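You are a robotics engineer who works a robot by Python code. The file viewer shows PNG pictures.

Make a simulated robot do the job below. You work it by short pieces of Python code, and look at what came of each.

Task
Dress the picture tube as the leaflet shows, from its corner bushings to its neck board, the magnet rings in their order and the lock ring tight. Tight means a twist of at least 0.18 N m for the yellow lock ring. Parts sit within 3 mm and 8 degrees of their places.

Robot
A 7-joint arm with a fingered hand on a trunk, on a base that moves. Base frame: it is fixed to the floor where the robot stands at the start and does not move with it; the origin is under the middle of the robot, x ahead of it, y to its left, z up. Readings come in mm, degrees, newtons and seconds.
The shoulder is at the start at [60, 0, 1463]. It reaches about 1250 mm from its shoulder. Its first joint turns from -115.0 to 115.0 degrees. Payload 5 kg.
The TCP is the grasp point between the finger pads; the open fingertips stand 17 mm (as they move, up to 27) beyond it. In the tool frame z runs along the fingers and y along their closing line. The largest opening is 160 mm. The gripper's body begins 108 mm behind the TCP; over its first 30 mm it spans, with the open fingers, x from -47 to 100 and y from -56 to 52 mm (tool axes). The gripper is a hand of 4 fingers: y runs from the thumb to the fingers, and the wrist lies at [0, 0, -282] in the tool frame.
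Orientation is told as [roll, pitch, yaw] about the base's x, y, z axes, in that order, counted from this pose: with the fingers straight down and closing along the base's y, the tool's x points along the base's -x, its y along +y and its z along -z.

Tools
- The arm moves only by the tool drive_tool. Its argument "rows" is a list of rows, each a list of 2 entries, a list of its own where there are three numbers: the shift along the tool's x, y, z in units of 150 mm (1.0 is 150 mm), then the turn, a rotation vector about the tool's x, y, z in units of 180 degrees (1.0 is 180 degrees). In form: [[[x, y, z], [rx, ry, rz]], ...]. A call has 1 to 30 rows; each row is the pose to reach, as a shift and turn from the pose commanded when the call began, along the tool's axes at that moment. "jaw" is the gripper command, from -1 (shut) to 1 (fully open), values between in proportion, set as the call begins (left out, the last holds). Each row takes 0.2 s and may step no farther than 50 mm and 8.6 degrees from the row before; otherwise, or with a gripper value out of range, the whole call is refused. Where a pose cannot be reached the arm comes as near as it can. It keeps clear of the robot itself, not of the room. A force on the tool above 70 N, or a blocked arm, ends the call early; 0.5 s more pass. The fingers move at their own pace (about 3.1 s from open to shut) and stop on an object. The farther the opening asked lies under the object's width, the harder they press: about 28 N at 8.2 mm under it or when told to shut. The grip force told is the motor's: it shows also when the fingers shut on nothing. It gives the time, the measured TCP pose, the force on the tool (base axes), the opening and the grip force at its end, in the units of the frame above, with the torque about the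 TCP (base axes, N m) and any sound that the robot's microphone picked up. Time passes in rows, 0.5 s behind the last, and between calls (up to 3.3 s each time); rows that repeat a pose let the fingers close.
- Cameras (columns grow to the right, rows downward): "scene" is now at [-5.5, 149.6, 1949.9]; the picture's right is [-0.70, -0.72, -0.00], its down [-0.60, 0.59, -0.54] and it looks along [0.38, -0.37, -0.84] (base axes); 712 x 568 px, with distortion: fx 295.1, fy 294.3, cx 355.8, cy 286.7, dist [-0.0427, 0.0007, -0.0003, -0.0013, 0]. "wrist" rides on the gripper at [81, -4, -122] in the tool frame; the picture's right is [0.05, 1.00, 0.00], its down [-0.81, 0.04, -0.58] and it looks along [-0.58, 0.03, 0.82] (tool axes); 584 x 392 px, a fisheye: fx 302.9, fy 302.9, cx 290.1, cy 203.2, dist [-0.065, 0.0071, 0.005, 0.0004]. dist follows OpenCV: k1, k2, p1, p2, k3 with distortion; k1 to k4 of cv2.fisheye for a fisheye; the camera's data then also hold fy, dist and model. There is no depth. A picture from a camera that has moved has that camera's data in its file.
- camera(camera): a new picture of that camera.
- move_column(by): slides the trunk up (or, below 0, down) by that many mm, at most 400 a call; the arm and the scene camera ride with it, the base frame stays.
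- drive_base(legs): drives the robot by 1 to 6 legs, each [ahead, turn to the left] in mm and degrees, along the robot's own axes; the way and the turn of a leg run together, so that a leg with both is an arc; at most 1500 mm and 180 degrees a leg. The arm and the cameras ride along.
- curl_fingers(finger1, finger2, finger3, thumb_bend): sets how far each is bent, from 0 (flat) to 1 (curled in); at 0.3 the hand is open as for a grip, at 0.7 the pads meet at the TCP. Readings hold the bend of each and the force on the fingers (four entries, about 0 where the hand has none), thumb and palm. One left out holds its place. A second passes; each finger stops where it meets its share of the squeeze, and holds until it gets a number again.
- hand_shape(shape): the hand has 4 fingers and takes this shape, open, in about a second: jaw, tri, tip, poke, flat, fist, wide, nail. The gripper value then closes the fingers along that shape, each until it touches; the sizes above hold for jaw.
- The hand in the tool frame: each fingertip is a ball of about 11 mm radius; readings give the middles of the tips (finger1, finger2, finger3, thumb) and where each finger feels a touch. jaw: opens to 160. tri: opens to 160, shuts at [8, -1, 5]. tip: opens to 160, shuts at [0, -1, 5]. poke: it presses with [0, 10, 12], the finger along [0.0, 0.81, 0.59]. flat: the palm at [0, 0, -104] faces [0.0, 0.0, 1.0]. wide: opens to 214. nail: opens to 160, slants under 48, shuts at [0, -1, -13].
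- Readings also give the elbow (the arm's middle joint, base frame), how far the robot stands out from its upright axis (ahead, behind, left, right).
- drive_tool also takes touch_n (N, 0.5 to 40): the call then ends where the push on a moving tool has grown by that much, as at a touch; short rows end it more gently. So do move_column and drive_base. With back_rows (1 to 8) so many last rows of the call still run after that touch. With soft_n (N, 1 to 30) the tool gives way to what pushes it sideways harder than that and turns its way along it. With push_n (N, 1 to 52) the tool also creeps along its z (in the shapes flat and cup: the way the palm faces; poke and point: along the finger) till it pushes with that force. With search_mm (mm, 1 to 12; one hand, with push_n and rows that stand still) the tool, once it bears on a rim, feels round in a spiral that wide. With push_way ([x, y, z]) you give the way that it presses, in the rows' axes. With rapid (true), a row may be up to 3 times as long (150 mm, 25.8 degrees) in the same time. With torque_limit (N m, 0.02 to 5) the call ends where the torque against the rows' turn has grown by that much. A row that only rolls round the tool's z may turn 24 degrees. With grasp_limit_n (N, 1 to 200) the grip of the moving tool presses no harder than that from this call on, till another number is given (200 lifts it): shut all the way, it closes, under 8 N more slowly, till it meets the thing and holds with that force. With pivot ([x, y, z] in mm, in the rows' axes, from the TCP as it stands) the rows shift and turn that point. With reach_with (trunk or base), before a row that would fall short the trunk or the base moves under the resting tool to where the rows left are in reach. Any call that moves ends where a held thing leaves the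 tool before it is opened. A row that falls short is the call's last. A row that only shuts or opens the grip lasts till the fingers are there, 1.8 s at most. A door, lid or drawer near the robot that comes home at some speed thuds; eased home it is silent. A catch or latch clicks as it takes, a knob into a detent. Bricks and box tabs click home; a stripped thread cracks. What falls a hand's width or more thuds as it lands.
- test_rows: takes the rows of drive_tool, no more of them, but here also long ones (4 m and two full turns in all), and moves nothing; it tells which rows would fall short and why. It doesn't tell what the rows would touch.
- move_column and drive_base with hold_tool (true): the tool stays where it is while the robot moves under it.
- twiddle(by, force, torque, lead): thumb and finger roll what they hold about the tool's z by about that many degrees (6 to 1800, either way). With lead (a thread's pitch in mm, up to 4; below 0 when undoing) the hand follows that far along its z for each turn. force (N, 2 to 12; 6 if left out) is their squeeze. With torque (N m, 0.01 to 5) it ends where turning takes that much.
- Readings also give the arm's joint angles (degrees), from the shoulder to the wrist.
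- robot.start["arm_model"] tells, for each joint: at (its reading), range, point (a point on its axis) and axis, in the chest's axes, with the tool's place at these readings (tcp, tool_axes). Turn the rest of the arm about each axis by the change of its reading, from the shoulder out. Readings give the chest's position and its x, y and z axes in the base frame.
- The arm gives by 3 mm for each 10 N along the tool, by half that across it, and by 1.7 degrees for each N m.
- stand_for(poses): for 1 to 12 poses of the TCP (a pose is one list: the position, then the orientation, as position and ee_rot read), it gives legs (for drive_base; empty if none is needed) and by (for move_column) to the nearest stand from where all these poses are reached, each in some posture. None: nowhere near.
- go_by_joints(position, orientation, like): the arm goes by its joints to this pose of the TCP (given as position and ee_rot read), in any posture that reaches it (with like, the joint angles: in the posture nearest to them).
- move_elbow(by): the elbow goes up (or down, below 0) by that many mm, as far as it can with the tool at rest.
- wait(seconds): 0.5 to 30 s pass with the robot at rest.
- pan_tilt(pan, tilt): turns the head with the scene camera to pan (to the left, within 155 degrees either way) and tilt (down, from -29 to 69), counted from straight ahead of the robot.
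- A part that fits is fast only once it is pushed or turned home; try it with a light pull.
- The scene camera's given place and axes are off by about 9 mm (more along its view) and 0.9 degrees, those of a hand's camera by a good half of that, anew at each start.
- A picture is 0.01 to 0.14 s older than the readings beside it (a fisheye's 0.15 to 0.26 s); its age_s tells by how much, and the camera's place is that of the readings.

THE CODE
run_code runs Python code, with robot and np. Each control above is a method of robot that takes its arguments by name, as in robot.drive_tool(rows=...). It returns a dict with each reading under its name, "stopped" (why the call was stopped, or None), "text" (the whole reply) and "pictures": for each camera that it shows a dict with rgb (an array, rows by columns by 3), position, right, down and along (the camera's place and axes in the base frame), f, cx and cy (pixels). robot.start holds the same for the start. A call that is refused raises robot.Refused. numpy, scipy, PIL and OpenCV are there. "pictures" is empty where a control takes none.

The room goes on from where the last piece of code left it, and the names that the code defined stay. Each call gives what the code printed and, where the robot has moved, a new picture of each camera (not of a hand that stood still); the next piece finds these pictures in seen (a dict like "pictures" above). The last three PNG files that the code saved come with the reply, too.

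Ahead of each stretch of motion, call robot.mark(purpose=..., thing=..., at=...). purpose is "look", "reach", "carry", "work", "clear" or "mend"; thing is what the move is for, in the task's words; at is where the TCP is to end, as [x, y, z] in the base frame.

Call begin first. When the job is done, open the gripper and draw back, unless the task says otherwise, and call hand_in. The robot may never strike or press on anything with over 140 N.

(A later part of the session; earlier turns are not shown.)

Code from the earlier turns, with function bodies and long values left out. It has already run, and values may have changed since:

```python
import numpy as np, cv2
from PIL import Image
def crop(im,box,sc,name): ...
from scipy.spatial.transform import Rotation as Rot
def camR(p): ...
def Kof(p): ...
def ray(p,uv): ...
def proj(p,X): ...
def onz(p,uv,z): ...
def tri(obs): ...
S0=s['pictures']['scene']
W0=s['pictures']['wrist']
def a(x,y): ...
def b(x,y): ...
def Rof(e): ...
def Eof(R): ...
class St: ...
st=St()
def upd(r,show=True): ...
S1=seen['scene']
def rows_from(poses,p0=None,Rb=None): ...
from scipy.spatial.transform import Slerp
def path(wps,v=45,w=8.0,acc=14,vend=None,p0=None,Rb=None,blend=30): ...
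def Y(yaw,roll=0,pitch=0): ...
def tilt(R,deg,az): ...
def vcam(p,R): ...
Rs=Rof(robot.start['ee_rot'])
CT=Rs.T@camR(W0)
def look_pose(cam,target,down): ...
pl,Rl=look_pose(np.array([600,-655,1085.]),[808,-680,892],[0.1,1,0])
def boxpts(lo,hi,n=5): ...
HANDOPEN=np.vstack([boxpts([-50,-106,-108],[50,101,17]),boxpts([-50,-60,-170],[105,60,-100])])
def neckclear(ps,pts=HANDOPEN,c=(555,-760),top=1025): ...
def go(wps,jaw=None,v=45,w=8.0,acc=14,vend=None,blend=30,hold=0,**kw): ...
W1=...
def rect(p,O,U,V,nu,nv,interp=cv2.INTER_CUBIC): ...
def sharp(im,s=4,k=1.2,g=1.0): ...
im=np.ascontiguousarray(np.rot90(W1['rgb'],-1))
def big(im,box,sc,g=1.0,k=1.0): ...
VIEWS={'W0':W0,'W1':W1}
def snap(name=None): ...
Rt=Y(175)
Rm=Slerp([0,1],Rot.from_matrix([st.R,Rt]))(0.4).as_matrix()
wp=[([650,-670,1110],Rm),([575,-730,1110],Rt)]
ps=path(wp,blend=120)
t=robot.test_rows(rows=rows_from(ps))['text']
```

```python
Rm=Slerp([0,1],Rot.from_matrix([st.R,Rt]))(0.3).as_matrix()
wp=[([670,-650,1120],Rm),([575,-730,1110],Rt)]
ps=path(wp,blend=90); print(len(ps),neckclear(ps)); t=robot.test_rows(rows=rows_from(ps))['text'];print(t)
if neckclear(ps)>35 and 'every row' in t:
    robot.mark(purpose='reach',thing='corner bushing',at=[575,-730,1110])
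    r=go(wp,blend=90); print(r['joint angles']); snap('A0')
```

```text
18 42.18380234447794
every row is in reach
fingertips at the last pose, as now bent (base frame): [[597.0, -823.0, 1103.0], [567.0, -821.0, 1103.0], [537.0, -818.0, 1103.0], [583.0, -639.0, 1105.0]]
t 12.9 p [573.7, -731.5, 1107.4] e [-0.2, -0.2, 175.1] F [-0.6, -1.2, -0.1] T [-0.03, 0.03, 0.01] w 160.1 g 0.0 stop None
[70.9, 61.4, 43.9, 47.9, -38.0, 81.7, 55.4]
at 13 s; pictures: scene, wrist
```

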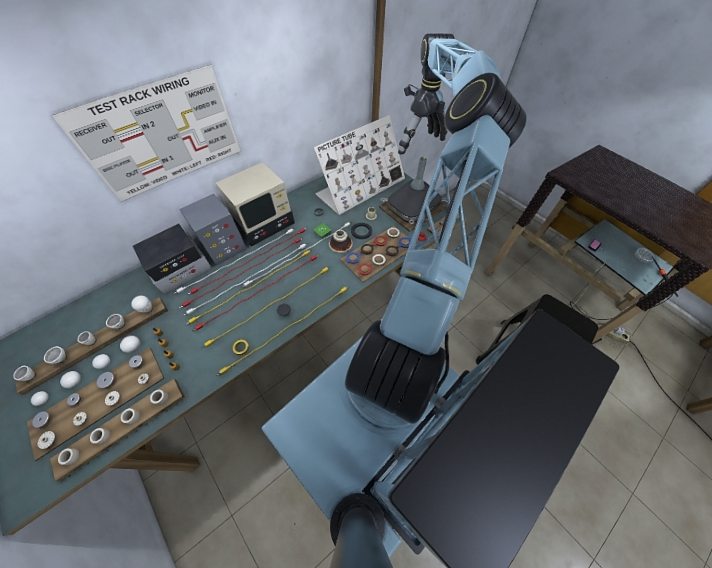

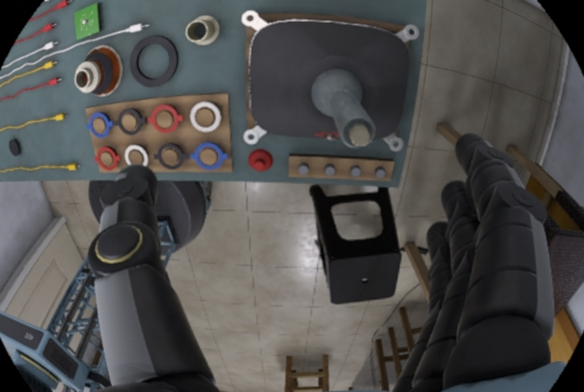

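```python
A0=VIEWS['A0']
for k,uv in {'stoolfoot1':(316,188),'stoolfoot2':(383,190),'stoolfoot3':(320,245),'base':(210,205)}.items(): print(k,onz(A0,uv,0))
for k,uv in {'stooltop':(331,302),'stooltop2':(327,262)}.items(): print(k,onz(A0,uv,450))
print('foot',tri([(A0,(316,190)),(W0,(241,26))]))
for uv in [(100,181),(250,184),(398,187),(428,20)]: print(onz(A0,uv,780))
Image.fromarray(big(A0['rgb'],(220,0,440,200),5)).save('a.png')
Image.fromarray(big(A0['rgb'],(50,0,280,190),5)).save('b.png')
```

```text
stoolfoot1 [-127.6 -827.8    0. ]
stoolfoot2 [ -147.2 -1167.      0. ]
stoolfoot3 [-503.8 -856.9    0. ]
base [-211.4 -288.4    0. ]
stooltop [-429.6 -873.2  450. ]
stooltop2 [-168.1 -841.2  450. ]
foot (array([ -99.1, -787.3,   49.2]), [array([-7.9, -1.3]), array([-8.8, -0.7])])
[ 407.1 -334.1  780. ]
[ 382.2 -653.1  780. ]
[ 369.  -920.9  780. ]
[ 674.3 -943.7  780. ]
at 13 s; pictures: a.png, b.png
```

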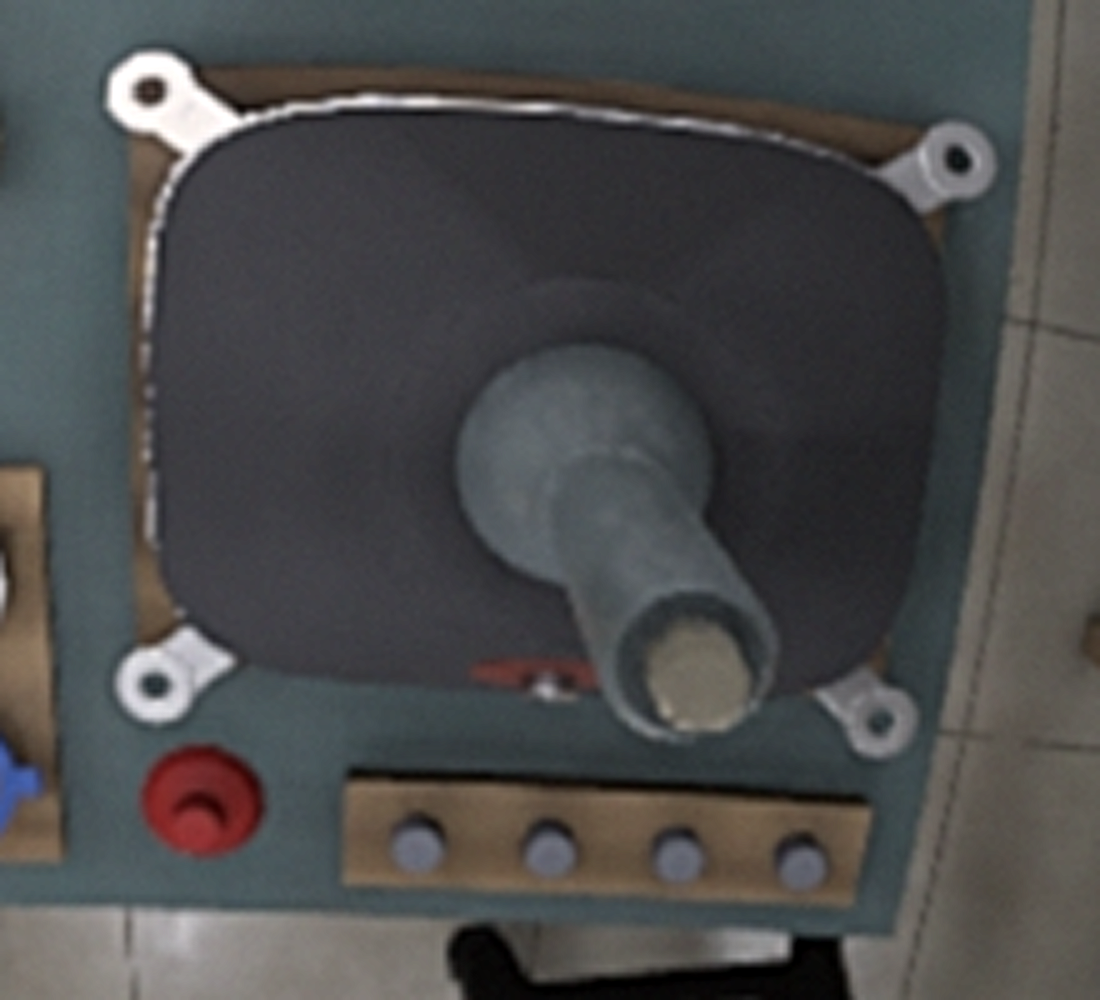

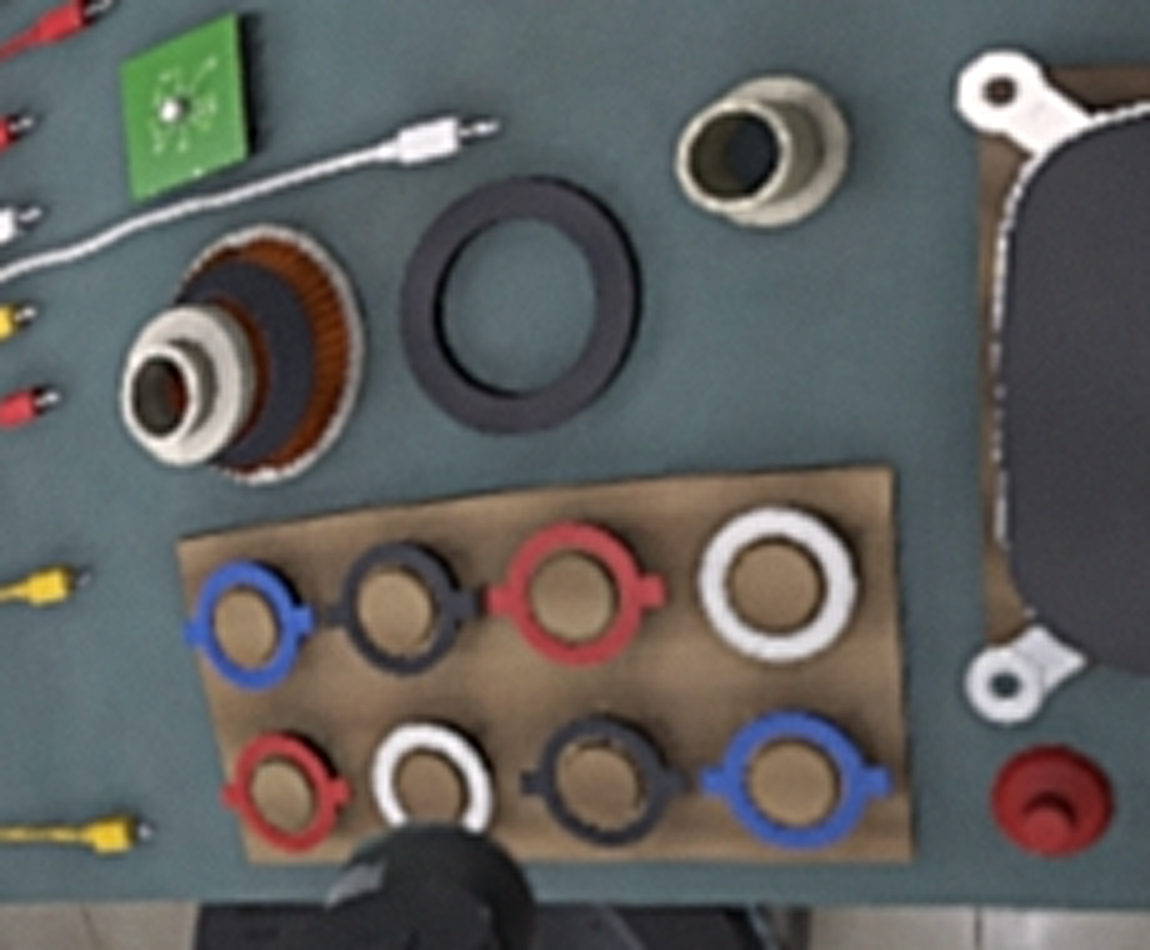

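```python
robot.mark(purpose='reach',thing='corner bushing',at=[575,-730,1108])
r=upd(robot.drive_base(legs=[[0,-88],[345,0],[0,58]],hold_tool=True)); print(r['text'])
snap('A1');
```

```text
t 41.0 p [571.8, -735.5, 1108.4] e [0.0, 0.0, 174.5] F [0.3, 0.4, -0.1] T [-0.01, -0.02, -0.01] w 160.1 g 0.1 stop None
time_s: 41.0
position: [571.8, -735.5, 1108.4]
ee_rot: [0.0, 0.0, 174.5]
ft_force: [0.3, 0.4, -0.1]
torque: [-0.01, -0.02, -0.01]
grip_width: 160.1
grip_force: 0.1
shape: jaw
bend: [0.3, 0.3, 0.3, 0.3]
finger forces: [0.0, 0.0, 0.1, 0.1, 0.1, 0.0]
fingertips: [[29.7, 90.0, 6.0], [0.4, 89.7, 6.3], [-30.0, 89.9, 6.1], [0.0, -92.0, 4.2]]
joint angles: [47.7, 35.1, 56.2, 106.4, -34.6, 57.4, 89.1]
elbow: [165.1, -665.9, 1606.9]
trunk travel left (down, up): [-568.0, 422.0]
robot x, y, heading: [18.7, -341.5, -30.0]
stands out: [777.0, 310.0, 350.0, 350.0]
chest position: [16.6, -343.8, 1213.7]
chest axes: [[0.8668, -0.4986, -0.0003], [0.4986, 0.8668, -0.0003], [0.0004, 0.0001, 1.0]]
head pan, tilt: [-44.3, 57.6]
at 41 s; pictures: scene, wrist
```

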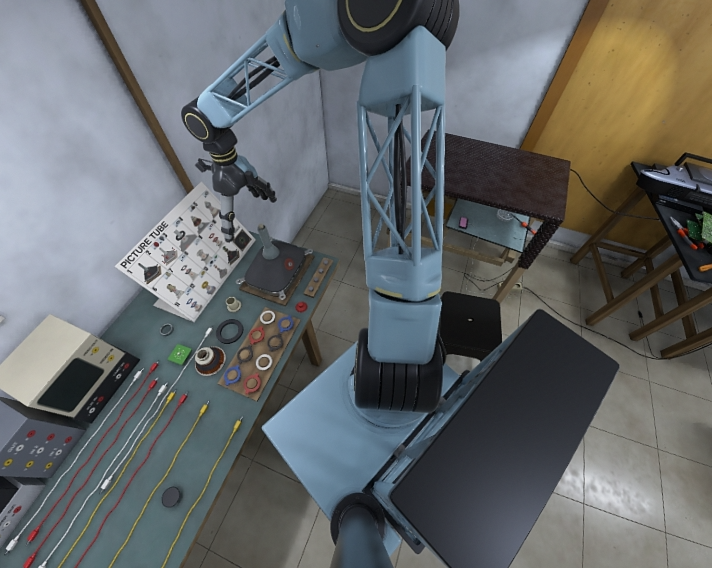

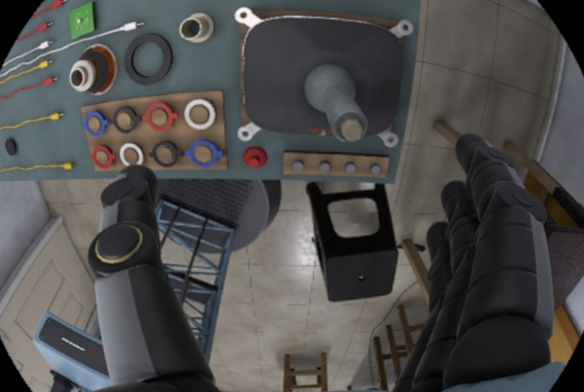

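```python
S2=seen['scene']; A1=VIEWS['A1']
from PIL import ImageDraw
def show(p,box,sc,name,g=1.0,k=0.7,marks=None,curves=None,step=10):
    x0,y0,x1,y1=[int(v) for v in box]
    H,W=p['rgb'].shape[:2]; x0=max(x0,0);y0=max(y0,0);x1=min(x1,W);y1=min(y1,H)
    I=Image.fromarray(big(p['rgb'],(x0,y0,x1,y1),sc,g,k)); D=ImageDraw.Draw(I)
    f=lambda u,v:((u-x0+.5)*sc-.5,(v-y0+.5)*sc-.5)
    for x in range((x0//step+1)*step,x1,step):
        X=f(x,0)[0]; D.line([X,0,X,6],fill='yellow'); D.text((X-8,8),str(x),fill='yellow')
    for y in range((y0//step+1)*step,y1,step):
        Yy=f(0,y)[1]; D.line([0,Yy,6,Yy],fill='yellow'); D.text((8,Yy-5),str(y),fill='yellow')
    for m in (marks if marks is not None else []):
        X,Yy=f(*m[:2]); D.line([X-5,Yy,X+5,Yy],fill='lime'); D.line([X,Yy-5,X,Yy+5],fill='lime')
    for c in (curves or []):
        for q in c:
            X,Yy=f(*q); D.ellipse([X-1,Yy-1,X+1,Yy+1],fill='cyan')
    if name: I.save(name)
    return I
show(S2,(150,215,345,410),6,'a.png')
show(W0,(150,222,380,345),6,'b.png')
```

```text
at 41 s; pictures: a.png, b.png
```

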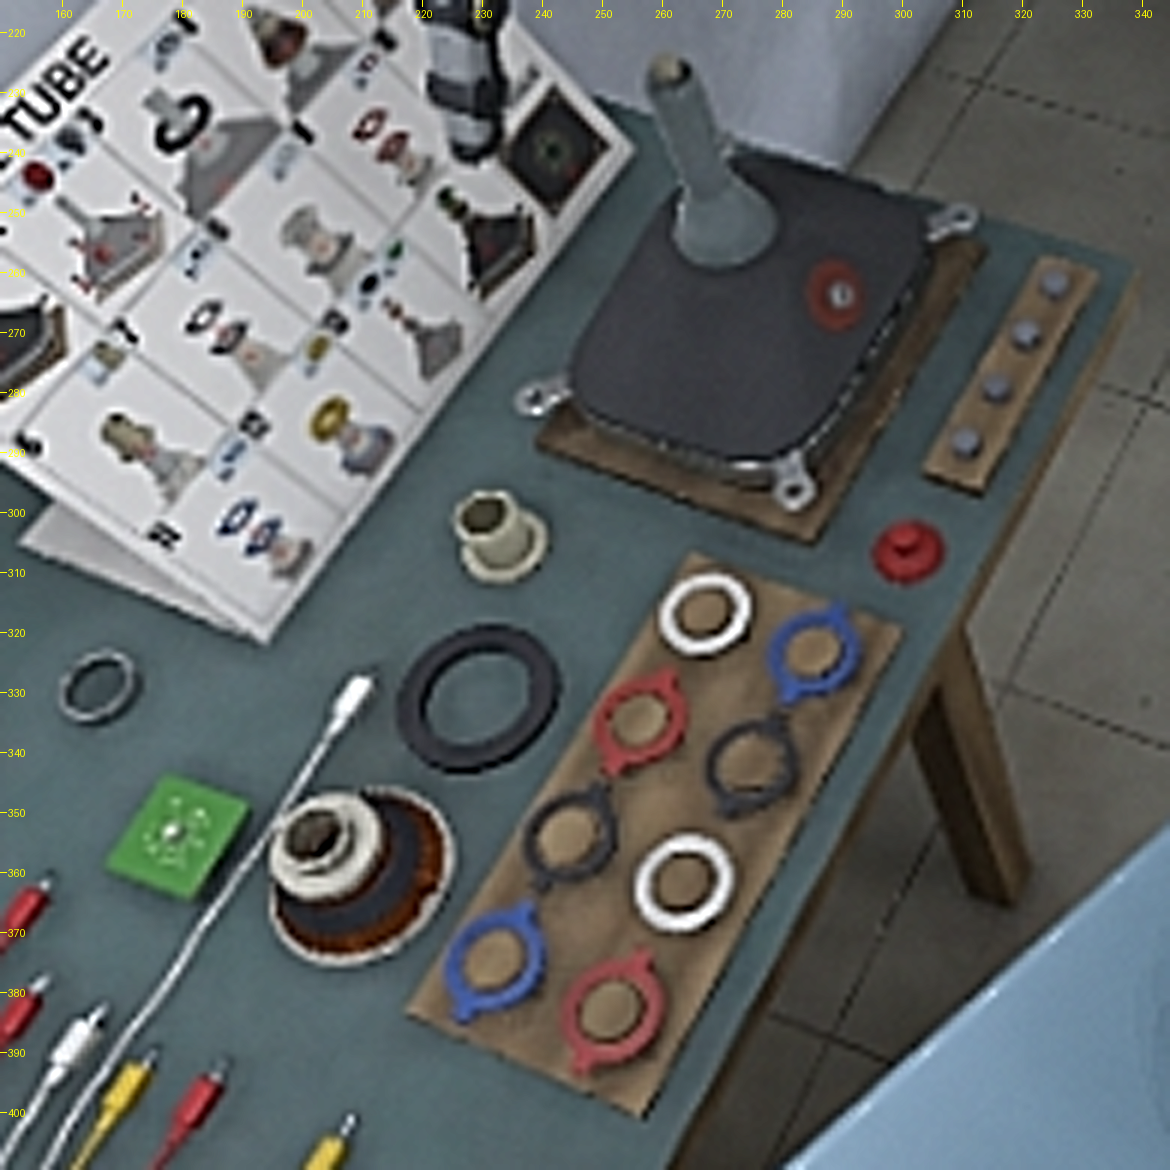

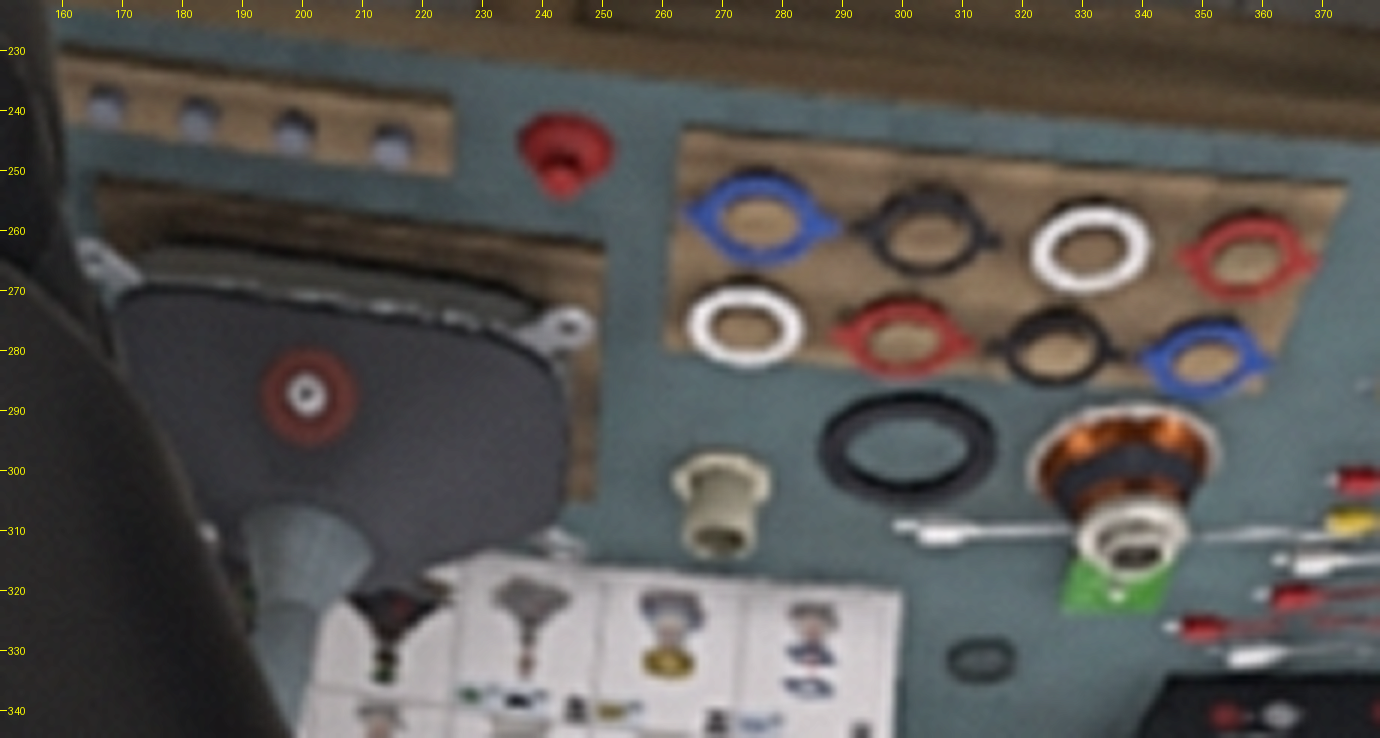

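```python
from scipy.optimize import least_squares
VIEWS.update(S0=S0,S1=S1,S2=S2)
for k,p in VIEWS.items():
    if 'tp' in p: print(k,p['tR'].T@(p['position']-p['tp']),np.degrees(Rot.from_matrix(CT.T@p['tR'].T@camR(p)).as_rotvec()).round(2).tolist())
def cz(box,sc): return lambda x,y:(box[0]+(x+.5)/sc-.5,box[1]+(y+.5)/sc-.5)
OBS={}
def ob(view,f,**d):
    for k,v in d.items(): OBS.setdefault(k,{})[view]=f(*v) if f else v
ob('S2',cz((150,215),6),w1=(705,615),bl1=(814,654),r1=(640,722),k1=(752,765),k2=(571,837),w2=(685,883),bl2=(494,960),r2=(613,1011),lugNL=(793,489),lugFL=(535,400),lugNR=(959,217),
   b1=(966,441),b2=(996,387),b3=(1026,333),b4=(1054,283),anode=(841,295),holder=(483,513),rubber=(478,698),yoke=(313,836),clamp=(98,685),pin=(172,830),neck=(668,68),
   trayFR=(692,551),trayNR=(902,627),trayNL=(645,1116),trayFL=(404,1011),captop=(905,536))
ob('W0',cz((150,222),6),w1=(745,326),bl1=(761,220),r1=(904,339),k1=(925,233),k2=(1057,348),w2=(1090,249),bl2=(1205,360),r2=(1247,259),lugNL=(569,327),
   b1=(392,149),b2=(294,135),b3=(198,122),b4=(106,109),anode=(306,394),holder=(720,538),rubber=(908,451),yoke=(1134,552),clamp=(981,662),pin=(1117,596),trayFR=(665,347),trayNR=(683,128),trayNL=(1349,184),captop=(563,184))
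ob('A0',cz((220,0),5),lugFL=(150,91),lugFR=(957,160),lugNL=(155,684),lugNR=(879,722),b1=(417,849),b2=(549,854),b3=(678,860),b4=(801,866),neck=(699,675),captop=(197,826))
ob('A0',cz((50,0),5),w1=(778,584),bl1=(796,779),r1=(575,595),k1=(603,781),k2=(400,608),bl2=(248,626),r2=(286,792),holder=(732,157),rubber=(519,306),yoke=(157,392),pin=(172,109),trayFR=(892,467),trayNR=(913,861),trayNL=(248,861),trayFL=(178,542))
ob('S0',a,w1=(587,702),bl1=(648,757),r2=(441,905),w2=(512,853),bl2=(381,844),rubber=(425,691),clamp=(202,585),lugNL=(681,648),yoke=(314,715),holder=(477,578),r1=(522,749),k1=(581,805),k2=(453,796),neck=(738,333))
CAL={'fisheye':np.zeros(6),'radial':np.zeros(6)}; DV={}
def corr(p,d=None,e=None):
    d=CAL[p['model']] if d is None else d
    q=dict(p); R=camR(p); pos=np.array(p['position'],float)
    if e is not None: d=d+e
    q['position']=pos+R@d[:3]; R2=R@Rot.from_rotvec(np.radians(d[3:])).as_matrix()
    q['right'],q['down'],q['along']=R2.T; return q
def V(n): return corr(VIEWS[n],e=DV.get(n))
PT={}
def BA(verbose=True):
    names=[k for k in OBS if len(OBS[k])>=2]; vs=sorted({v for k in names for v in OBS[k]})
    X0=np.array([PT[k] if k in PT else tri([(corr(VIEWS[v]),uv) for v,uv in OBS[k].items()])[0] for k in names])
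    idx={v:[i for i,k in enumerate(names) if v in OBS[k]] for v in vs}; UV={v:np.array([OBS[names[i]][v] for i in idx[v]]) for v in vs}
    def res(x,parts=False):
        c={'fisheye':x[:6],'radial':x[6:12]}; E=x[12:12+6*len(vs)].reshape(-1,6); X=x[12+6*len(vs):].reshape(-1,3); o=[];pr={}
        for j,v in enumerate(vs):
            p=VIEWS[v]; e=(proj(corr(p,c[p['model']],E[j]),X[idx[v]]).reshape(-1,2)-UV[v]); pr[v]=e; o.append(e.ravel()/0.4)
            sg=(1.5,.15) if (p['model']=='radial' or v in('W0','W1','A0')) else (0.4,0.08)
            o.append(E[j]/np.repeat(sg,3))
        o+= [x[:6]/[3,3,4,.5,.5,.5],x[6:12]/[6,6,9,.9,.9,.9]]
        return pr if parts else np.concatenate(o)
    x0=np.r_[CAL['fisheye'],CAL['radial'],np.zeros(6*len(vs)),X0.ravel()]
    sol=least_squares(res,x0,loss='soft_l1',f_scale=2); x=sol.x
    CAL['fisheye']=x[:6];CAL['radial']=x[6:12]
    for j,v in enumerate(vs): DV[v]=x[12+6*j:18+6*j]
    for k,X in zip(names,x[12+6*len(vs):].reshape(-1,3)): PT[k]=X
    sd=np.sqrt(np.diag(np.linalg.inv(sol.jac.T@sol.jac)))
    if verbose:
        print('wrist',x[:6].round(2).tolist(),'sd',sd[:6].round(2).tolist());print('scene',x[6:12].round(2).tolist())
        for v,e in res(x,True).items(): print(v,'rms',np.sqrt((e**2).mean()).round(2),DV[v].round(2).tolist(),[(names[idx[v][i]],e[i].round(1).tolist()) for i in range(len(e)) if np.hypot(*e[i])>1.2])
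BA()
for k,v in PT.items(): print(k,v)
```

```text
W0 [  81.2   -4.3 -120.2] [0.0, -0.0, 0.0]
W1 [  79.3   -2.6 -119.8] [0.06, 0.12, 0.15]
A0 [  81.4   -4.7 -120.4] [0.14, 0.14, 0.07]
A1 [  80.5   -3.5 -119.6] [0.12, 0.17, 0.27]
wrist [-1.61, -1.02, -1.06, 0.38, -1.15, 0.15] sd [2.42, 2.68, 3.34, 0.19, 0.23, 0.27]
scene [-2.93, 1.72, -3.51, 0.65, -0.01, -0.5]
A0 rms 0.13 [-0.19, -0.26, 0.28, 0.05, -0.11, 0.07] []
S0 rms 0.14 [0.31, 0.25, 0.2, -0.05, 0.05, 0.04] []
S2 rms 0.18 [-0.49, -0.14, -0.3, 0.07, -0.05, -0.05] []
W0 rms 0.19 [-0.2, 0.01, -0.43, -0.02, 0.04, -0.06] []
w1 [ 518.1 -579.3  774.6]
bl1 [ 446.7 -573.4  774.2]
r1 [ 523.4 -505.4  774.6]
k1 [ 452.1 -500.   773.8]
k2 [ 529.1 -432.4  773.8]
w2 [ 457.6 -426.5  775.8]
bl2 [ 535.1 -359.2  775.5]
r2 [ 463.6 -353.3  774.9]
lugNL [ 489.2 -656.4  806.8]
lugFL [ 669.7 -670.4  805.5]
lugNR [ 471.3 -880.6  806.4]
b1 [ 413.1 -733.4  778.1]
b2 [ 409.6 -778.1  777.5]
b3 [ 406.2 -823.1  777.6]
b4 [ 402.9 -867.9  777.3]
anode [ 499.  -770.7  850.5]
holder [ 661.8 -591.3  800.6]
rubber [ 626.8 -496.7  762. ]
yoke [ 637.1 -381.7  822.1]
clamp [ 847.  -437.5  762.3]
pin [ 740.8 -371.3  779.1]
neck [ 571.3 -776.9 1015.4]
trayFR [ 550.5 -619.5  763. ]
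trayNR [ 406.  -607.5  762.8]
trayNL [ 428.7 -310.1  762.7]
trayFL [ 573.  -323.   763.7]
captop [ 425.5 -659.4  778.9]
at 41 s; pictures: none, as the robot has not moved
```

```python
def J(w): return float(np.clip(w/80-1,-1,1))
robot.mark(purpose='reach',thing='corner bushing',at=[413,-733,780])
r=upd(robot.hand_shape(shape='nail')); print(r['fingertips'],r['bend'])
wp=[([440,-735,1075],Y(150)),([413,-733,880],Y(122))]
ps=path(wp,blend=80); print(len(ps),neckclear(ps,c=(571,-777)))
if neckclear(ps,c=(571,-777))>30:
    r=go(wp,blend=80,jaw=J(30)); print(r['fingertips'],r['joint angles']); snap('B0')
```

```text
t 41.9 p [571.8, -735.9, 1107.7] e [0.0, 0.0, 174.4] F [-0.7, 0.1, 0.2] T [-0.02, 0.03, -0.03] w 160.1 g 0.0 stop None
[[30.3, 120.9, -11.6], [0.4, 89.7, 6.3], [-29.4, 121.2, -11.9], [-0.1, -93.7, 3.6]] [0.03, 0.3, 0.03, 0.26]
11 24.555897912553412
at 42 s; pictures: scene, wrist
```

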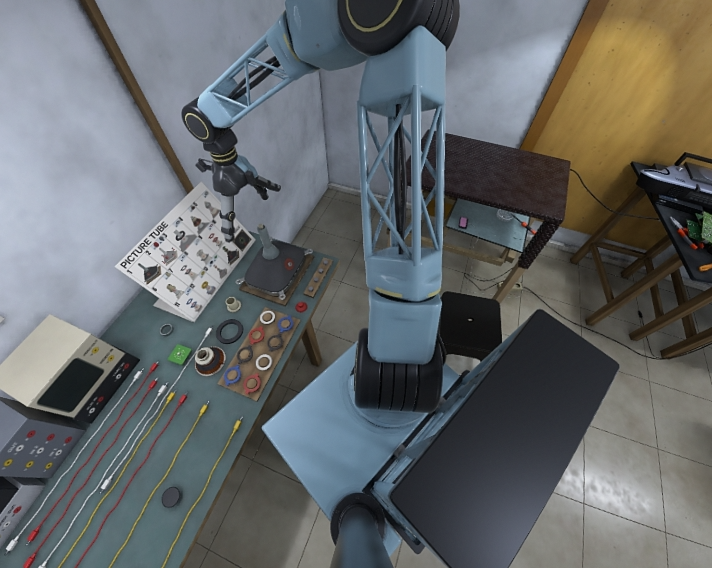

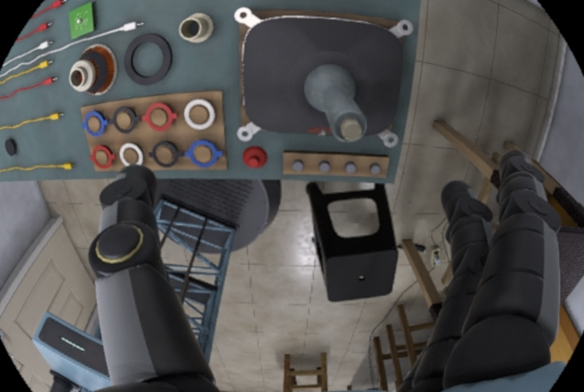

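```python
HANDN=np.vstack([boxpts([-15,-70,-108],[15,70,10]),boxpts([-42,50,-108],[42,135,0]),boxpts([-50,-57,-170],[50,57,-100]),boxpts([50,-30,-150],[105,25,-100])])
wp=[([425,-735,1060],Y(145)),([413,-733,870],Y(122))]
ps=path(wp,blend=80); print(len(ps),neckclear(ps,HANDN,c=(571,-777)),neckclear(ps,c=(571,-777)))
if neckclear(ps,HANDN,c=(571,-777))>35:
    r=go(wp,blend=80,jaw=J(30),v=35); print(r['fingertips'],r['joint angles']); snap('B0')
```

```text
11 51.14205555506965 26.17635837421444
t 44.8 p [413.5, -734.6, 870.0] e [-0.2, 0.0, 121.9] F [-0.4, -0.2, 0.4] T [0.02, -0.02, 0.03] w 30.9 g 0.1 stop None
[[29.1, 124.3, -13.9], [-0.2, 22.1, -12.6], [-29.7, 124.1, -13.7], [0.2, -31.0, -12.6]] [36.2, 39.8, 22.9, 127.6, -44.9, 20.5, 142.9]
at 45 s; pictures: scene, wrist
```

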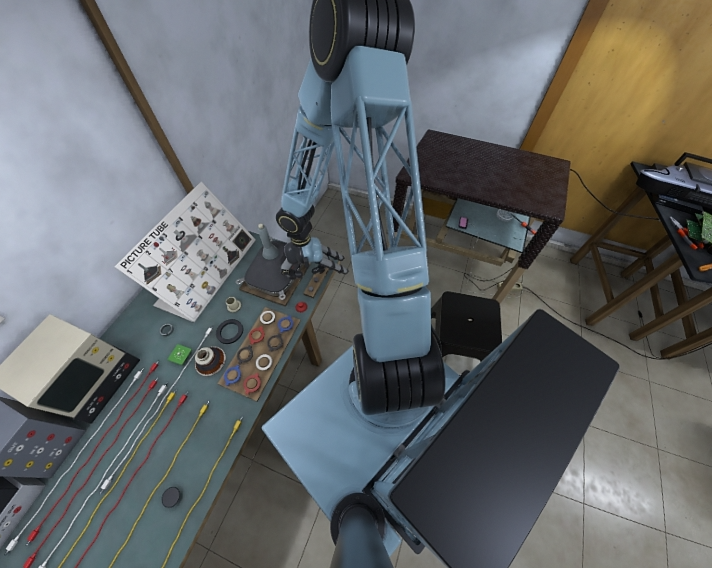

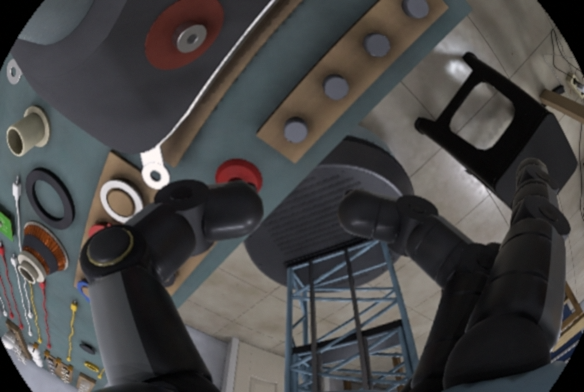

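```python
B0=V('B0')
mk=[proj(B0,X) for X in PT.values()]
tipm=[proj(B0,B0['tp']+B0['tR']@t) for t in B0['tips']]
show(B0,(245,0,455,175),6,'a.png',marks=mk)
show(B0,(0,0,250,240),5,'b.png',marks=mk)
show(B0,(140,150,470,290),4,'c.png',g=0.6,marks=tipm)
```

```text
at 45 s; pictures: a.png, b.png, c.png
```

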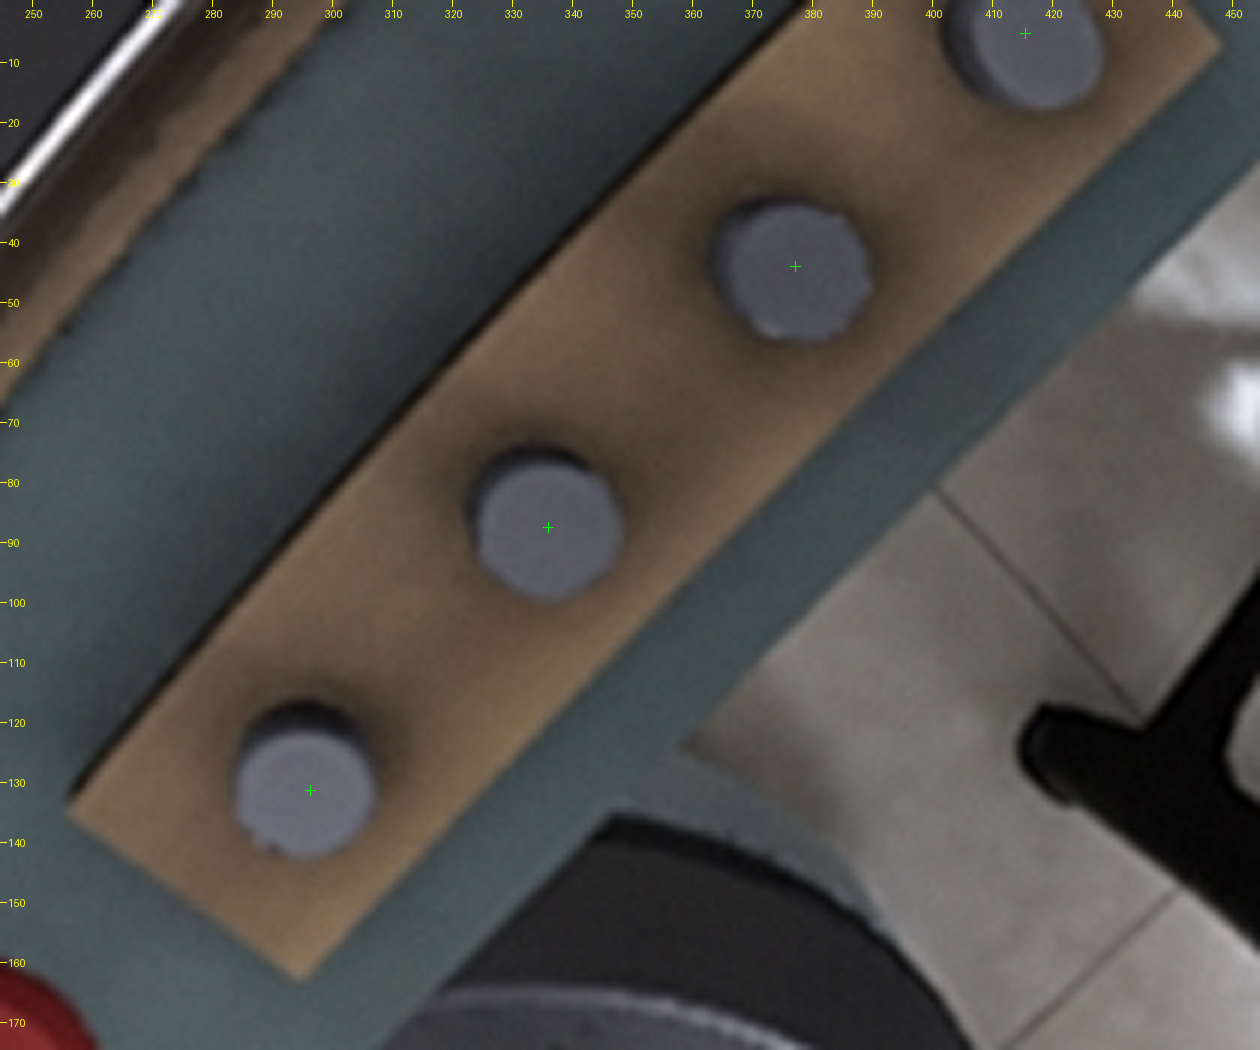

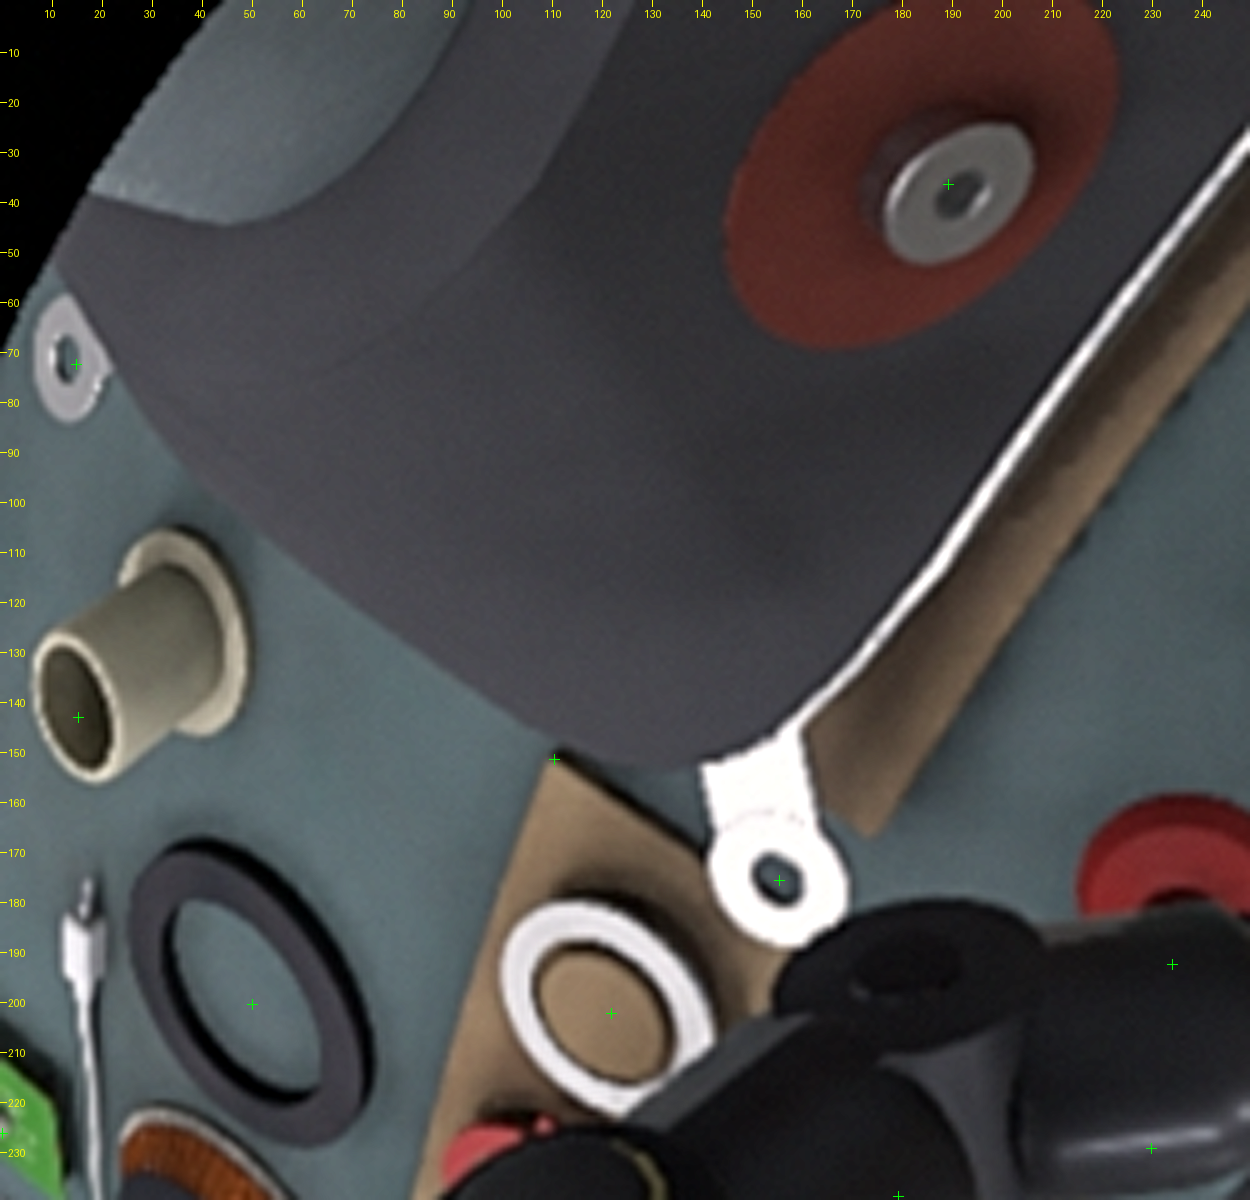

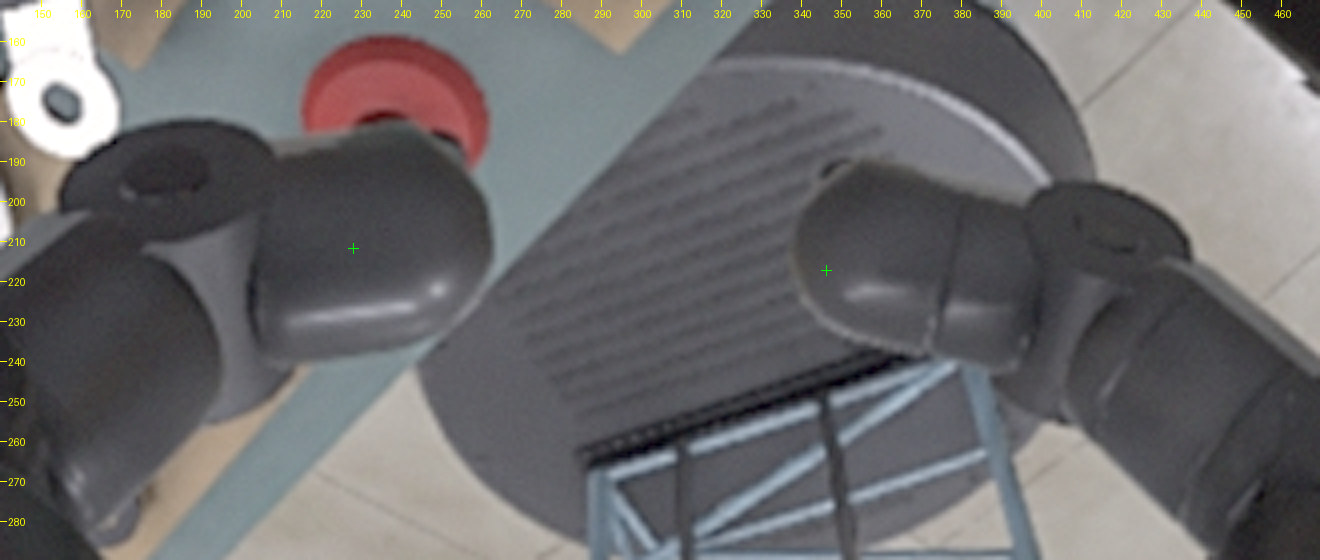

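```python
c=robot.camera(camera='wrist'); print({k:v for k,v in c.items() if k not in('pictures',)})
from scipy.ndimage import map_coordinates
def basis(n):
    n=np.array(n,float);n/=np.linalg.norm(n); u=np.cross([0,1.,0] if abs(n[1])<.9 else [1.,0,0],n);u/=np.linalg.norm(u); return u,np.cross(n,u),n
def circ(C,r,n=(0,0,1),N=72,ang=None):
    u,v,_=basis(n); t=np.linspace(0,2*np.pi,N,endpoint=False) if ang is None else np.radians(np.linspace(ang[0],ang[1],N))
    return np.array(C,float)+r*(np.cos(t)[:,None]*u+np.sin(t)[:,None]*v)
def edges(p,C,r,n=(0,0,1),N=72,ang=None,win=3.0,sign=0,thr=4,col=None):
    "subpixel edge points near a projected circle; sign=+1: brighter outside"
    im=p['rgb'].astype(float); im=cv2.GaussianBlur(im,(0,0),0.6)
    q=proj(p,circ(C,r,n,N,ang)); q2=proj(p,circ(C,r*1.02,n,N,ang))
    tg=np.gradient(q,axis=0); d=np.c_[tg[:,1],-tg[:,0]]; d/=np.linalg.norm(d,axis=1)[:,None]; d*=np.sign(((q2-q)*d).sum(1))[:,None]
    s=np.arange(-win-.5,win+.51,.125); out=[]
    H,W=im.shape[:2]
    for qi,di in zip(q,d):
        P=qi+s[:,None]*di
        if P.min()<1 or P[:,0].max()>W-2 or P[:,1].max()>H-2: continue
        pr=np.stack([map_coordinates(im[...,k],[P[:,1],P[:,0]],order=1) for k in range(3)],1)
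        gr=pr[8:]-pr[:-8]
        g=gr@np.array(col,float) if col is not None else (np.linalg.norm(gr,axis=1)/1.73 if sign==0 else sign*gr.mean(1))
        i=g.argmax()
        if g[i]<thr or i==0 or i==len(g)-1: continue
        lo=i;hi=i
        while lo>0 and g[lo-1]>.6*g[i]: lo-=1
        while hi<len(g)-1 and g[hi+1]>.6*g[i]: hi+=1
        wv=g[lo:hi+1]-.6*g[i]; out.append(qi+di*(s[4:-4][lo:hi+1]@wv/wv.sum()))
    return np.array(out)
def fitc(p,C,r,n=(0,0,1),fixr=False,it=3,win=3.0,**kw):
    "fit a circle in the plane through C with normal n"
    C=np.array(C,float); u,v,nn=basis(n)
    for k in range(it):
        E=edges(p,C,r,n,win=win if k==0 else min(win,2.0),**kw); d=ray(p,E); o=p['position']
        X=o+d*(((C-o)@nn)/(d@nn))[:,None]; xy=np.c_[(X-C)@u,(X-C)@v]
        f=lambda x:np.hypot(xy[:,0]-x[0],xy[:,1]-x[1])-(r if fixr else x[2])
        so=least_squares(f,[0,0,r],loss='cauchy',f_scale=.25); C=C+so.x[0]*u+so.x[1]*v; r=r if fixr else so.x[2]
    return C,r,np.median(abs(so.fun)),E
cur=[]
for k,r0 in [('b1',8.5),('b2',8.5),('b3',8.5),('lugNL',11),('lugFL',11),('w1',24)]:
    C,r_,e,E=fitc(B0,PT[k],r0,sign=-1); print(k,C,round(r_,2),round(e,2),len(E)); cur.append(E)
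    OBS[k]['B0']=tuple(proj(B0,C))
for vn in('A0','A1'):
  for k,r0 in [('lugNL',11),('lugFL',11),('lugNR',11),('lugFR',11),('w1',24),('b1',8.5),('b2',8.5),('b3',8.5),('b4',8.5)]:
    X=PT.get(k,np.array([652,-895,806.]))
    C,r_,e,E=fitc(V(vn),X,r0,**({'sign':-1} if k[0]!='b' else {'col':[0,0,-1]})); print(vn,k,C,round(r_,2),round(e,2),len(E))
    OBS[k][vn]=tuple(proj(V(vn),C))
ob('B0',cz((0,0),5),anode=(961,196),holder=(77,706),trayFR=(556,753))
ob('B0',None,rubber=tuple(proj(B0,fitc(B0,PT['rubber'],40,sign=1)[0])))
BA()
for k,v in PT.items(): print(k,v)
```

```text
{'stopped': None, 'text': 'taken', 'taken': ''}
b1 [ 413.6 -732.7  778.1] 8.26 0.1 72
b2 [ 409.4 -777.8  777.5] 8.36 0.13 72
b3 [ 405.4 -822.8  777.6] 8.49 0.14 72
lugNL [ 489.7 -656.3  806.8] 12.02 0.09 59
lugFL [ 673.6 -670.2  805.5] 12.17 0.18 72
w1 [ 519.5 -577.8  774.6] 26.65 0.11 65
A0 lugNL [ 489.1 -656.7  806.8] 12.08 0.17 67
A0 lugFL [ 669.6 -670.6  805.5] 11.97 0.08 56
A0 lugNR [ 471.6 -880.7  806.4] 12.3 0.17 68
A0 lugFR [ 652.3 -894.7  806. ] 12.01 0.2 72
A0 w1 [ 517.5 -578.4  774.6] 26.21 0.08 72
A0 b1 [ 412.9 -733.4  778.1] 8.0 0.07 72
A0 b2 [ 409.2 -778.5  777.5] 7.87 0.15 72
A0 b3 [ 405.9 -823.5  777.6] 7.9 0.16 72
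A0 b4 [ 402.1 -868.6  777.3] 7.86 0.18 72
A1 lugNL [ 493.2 -655.   806.8] 11.86 0.15 66
A1 lugFL [ 673.7 -670.6  805.5] 12.05 0.07 56
A1 lugNR [ 473.9 -878.7  806.4] 12.46 0.2 70
A1 lugFR [ 653.9 -894.9  806. ] 11.99 0.16 72
A1 w1 [ 522.6 -577.   774.6] 26.23 0.11 72
A1 b1 [ 417.3 -730.8  778.1] 8.05 0.13 72
A1 b2 [ 413.  -775.7  777.5] 7.83 0.17 72
A1 b3 [ 409.2 -820.8  777.6] 8.02 0.16 72
A1 b4 [ 405.2 -865.5  777.3] 7.76 0.11 72
wrist [-3.97, -0.59, -0.42, 0.25, -0.9, -0.17] sd [1.65, 2.22, 2.97, 0.15, 0.18, 0.24]
scene [-3.42, 2.48, -5.19, 0.63, -0.06, -0.65]
A0 rms 0.16 [-0.74, -1.75, -0.3, 0.18, -0.3, 0.38] []
A1 rms 0.09 [0.06, 0.2, 0.05, -0.07, 0.05, -0.04] []
B0 rms 0.15 [-0.08, -0.07, -0.03, 0.0, -0.01, -0.05] []
S0 rms 0.14 [0.25, 0.28, 0.18, -0.06, 0.04, 0.03] []
S2 rms 0.21 [-0.46, -0.13, -0.32, 0.08, -0.04, -0.05] []
W0 rms 0.22 [0.19, -0.38, -0.08, 0.1, 0.02, 0.04] []
w1 [ 518.9 -576.2  775.5]
bl1 [ 447.5 -571.2  773.7]
r1 [ 524.1 -503.   773.9]
k1 [ 452.8 -497.8  773.1]
k2 [ 529.8 -429.9  772.9]
w2 [ 458.2 -424.3  774.7]
bl2 [ 535.6 -356.6  774.4]
r2 [ 464.  -350.9  773.8]
lugNL [ 490.1 -654.1  806.9]
lugFL [ 670.5 -668.5  808.2]
lugNR [ 472.7 -878.2  806.3]
b1 [ 414.5 -730.9  778.2]
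b2 [ 410.7 -775.9  777.6]
b3 [ 407.2 -820.8  777.7]
b4 [ 403.9 -865.5  778.1]
anode [ 498.2 -768.   851.3]
holder [ 663.  -588.9  799.5]
rubber [ 627.5 -493.9  759.4]
yoke [ 637.8 -378.8  821.1]
clamp [ 847.  -433.6  762.2]
pin [ 741.6 -368.   777.7]
neck [ 572.6 -774.1 1015.6]
trayFR [ 551.1 -617.1  761.9]
trayNR [ 406.9 -605.5  762.3]
trayNL [ 429.1 -307.7  761.5]
trayFL [ 573.5 -320.3  762.5]
captop [ 426.5 -657.3  778.6]
lugFR [ 652.8 -912.6  752.4]
at 45 s; pictures: none, as the robot has not moved
```

```python
PT['lugFR']=PT['lugFL']+PT['lugNR']-PT['lugNL']
r=go([([414.5,-731,795],Y(122))],v=25,acc=10); print(r['fingertips'],r['joint angles']); snap('B1')
def balls(p,idx=(1,3),rad=11):
    out=[]
    for i in idx:
        C=p['tp']+p['tR']@p['tips'][i]; out.append(proj(p,circ(C,rad,C-p['position'],40)))
    return out
B1=V('B1')
show(B1,(190,120,410,270),6,'a.png',g=0.6,marks=[proj(B1,PT['b1'])],curves=balls(B1)+[proj(B1,circ(PT['b1'],8,N=30))])
```

```text
t 46.2 p [414.4, -730.6, 794.7] e [-0.1, 0.1, 121.9] F [-0.3, 0.6, -0.1] T [-0.01, 0.02, 0.0] w 30.5 g 0.1 stop None
[[30.4, 123.3, -13.2], [-0.7, 26.2, -11.7], [-29.7, 122.7, -13.3], [-0.5, -29.5, -14.6]] [27.0, 47.1, 12.4, 125.9, -50.3, 11.6, 149.3]
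at 46 s; pictures: scene, wrist, a.png
```

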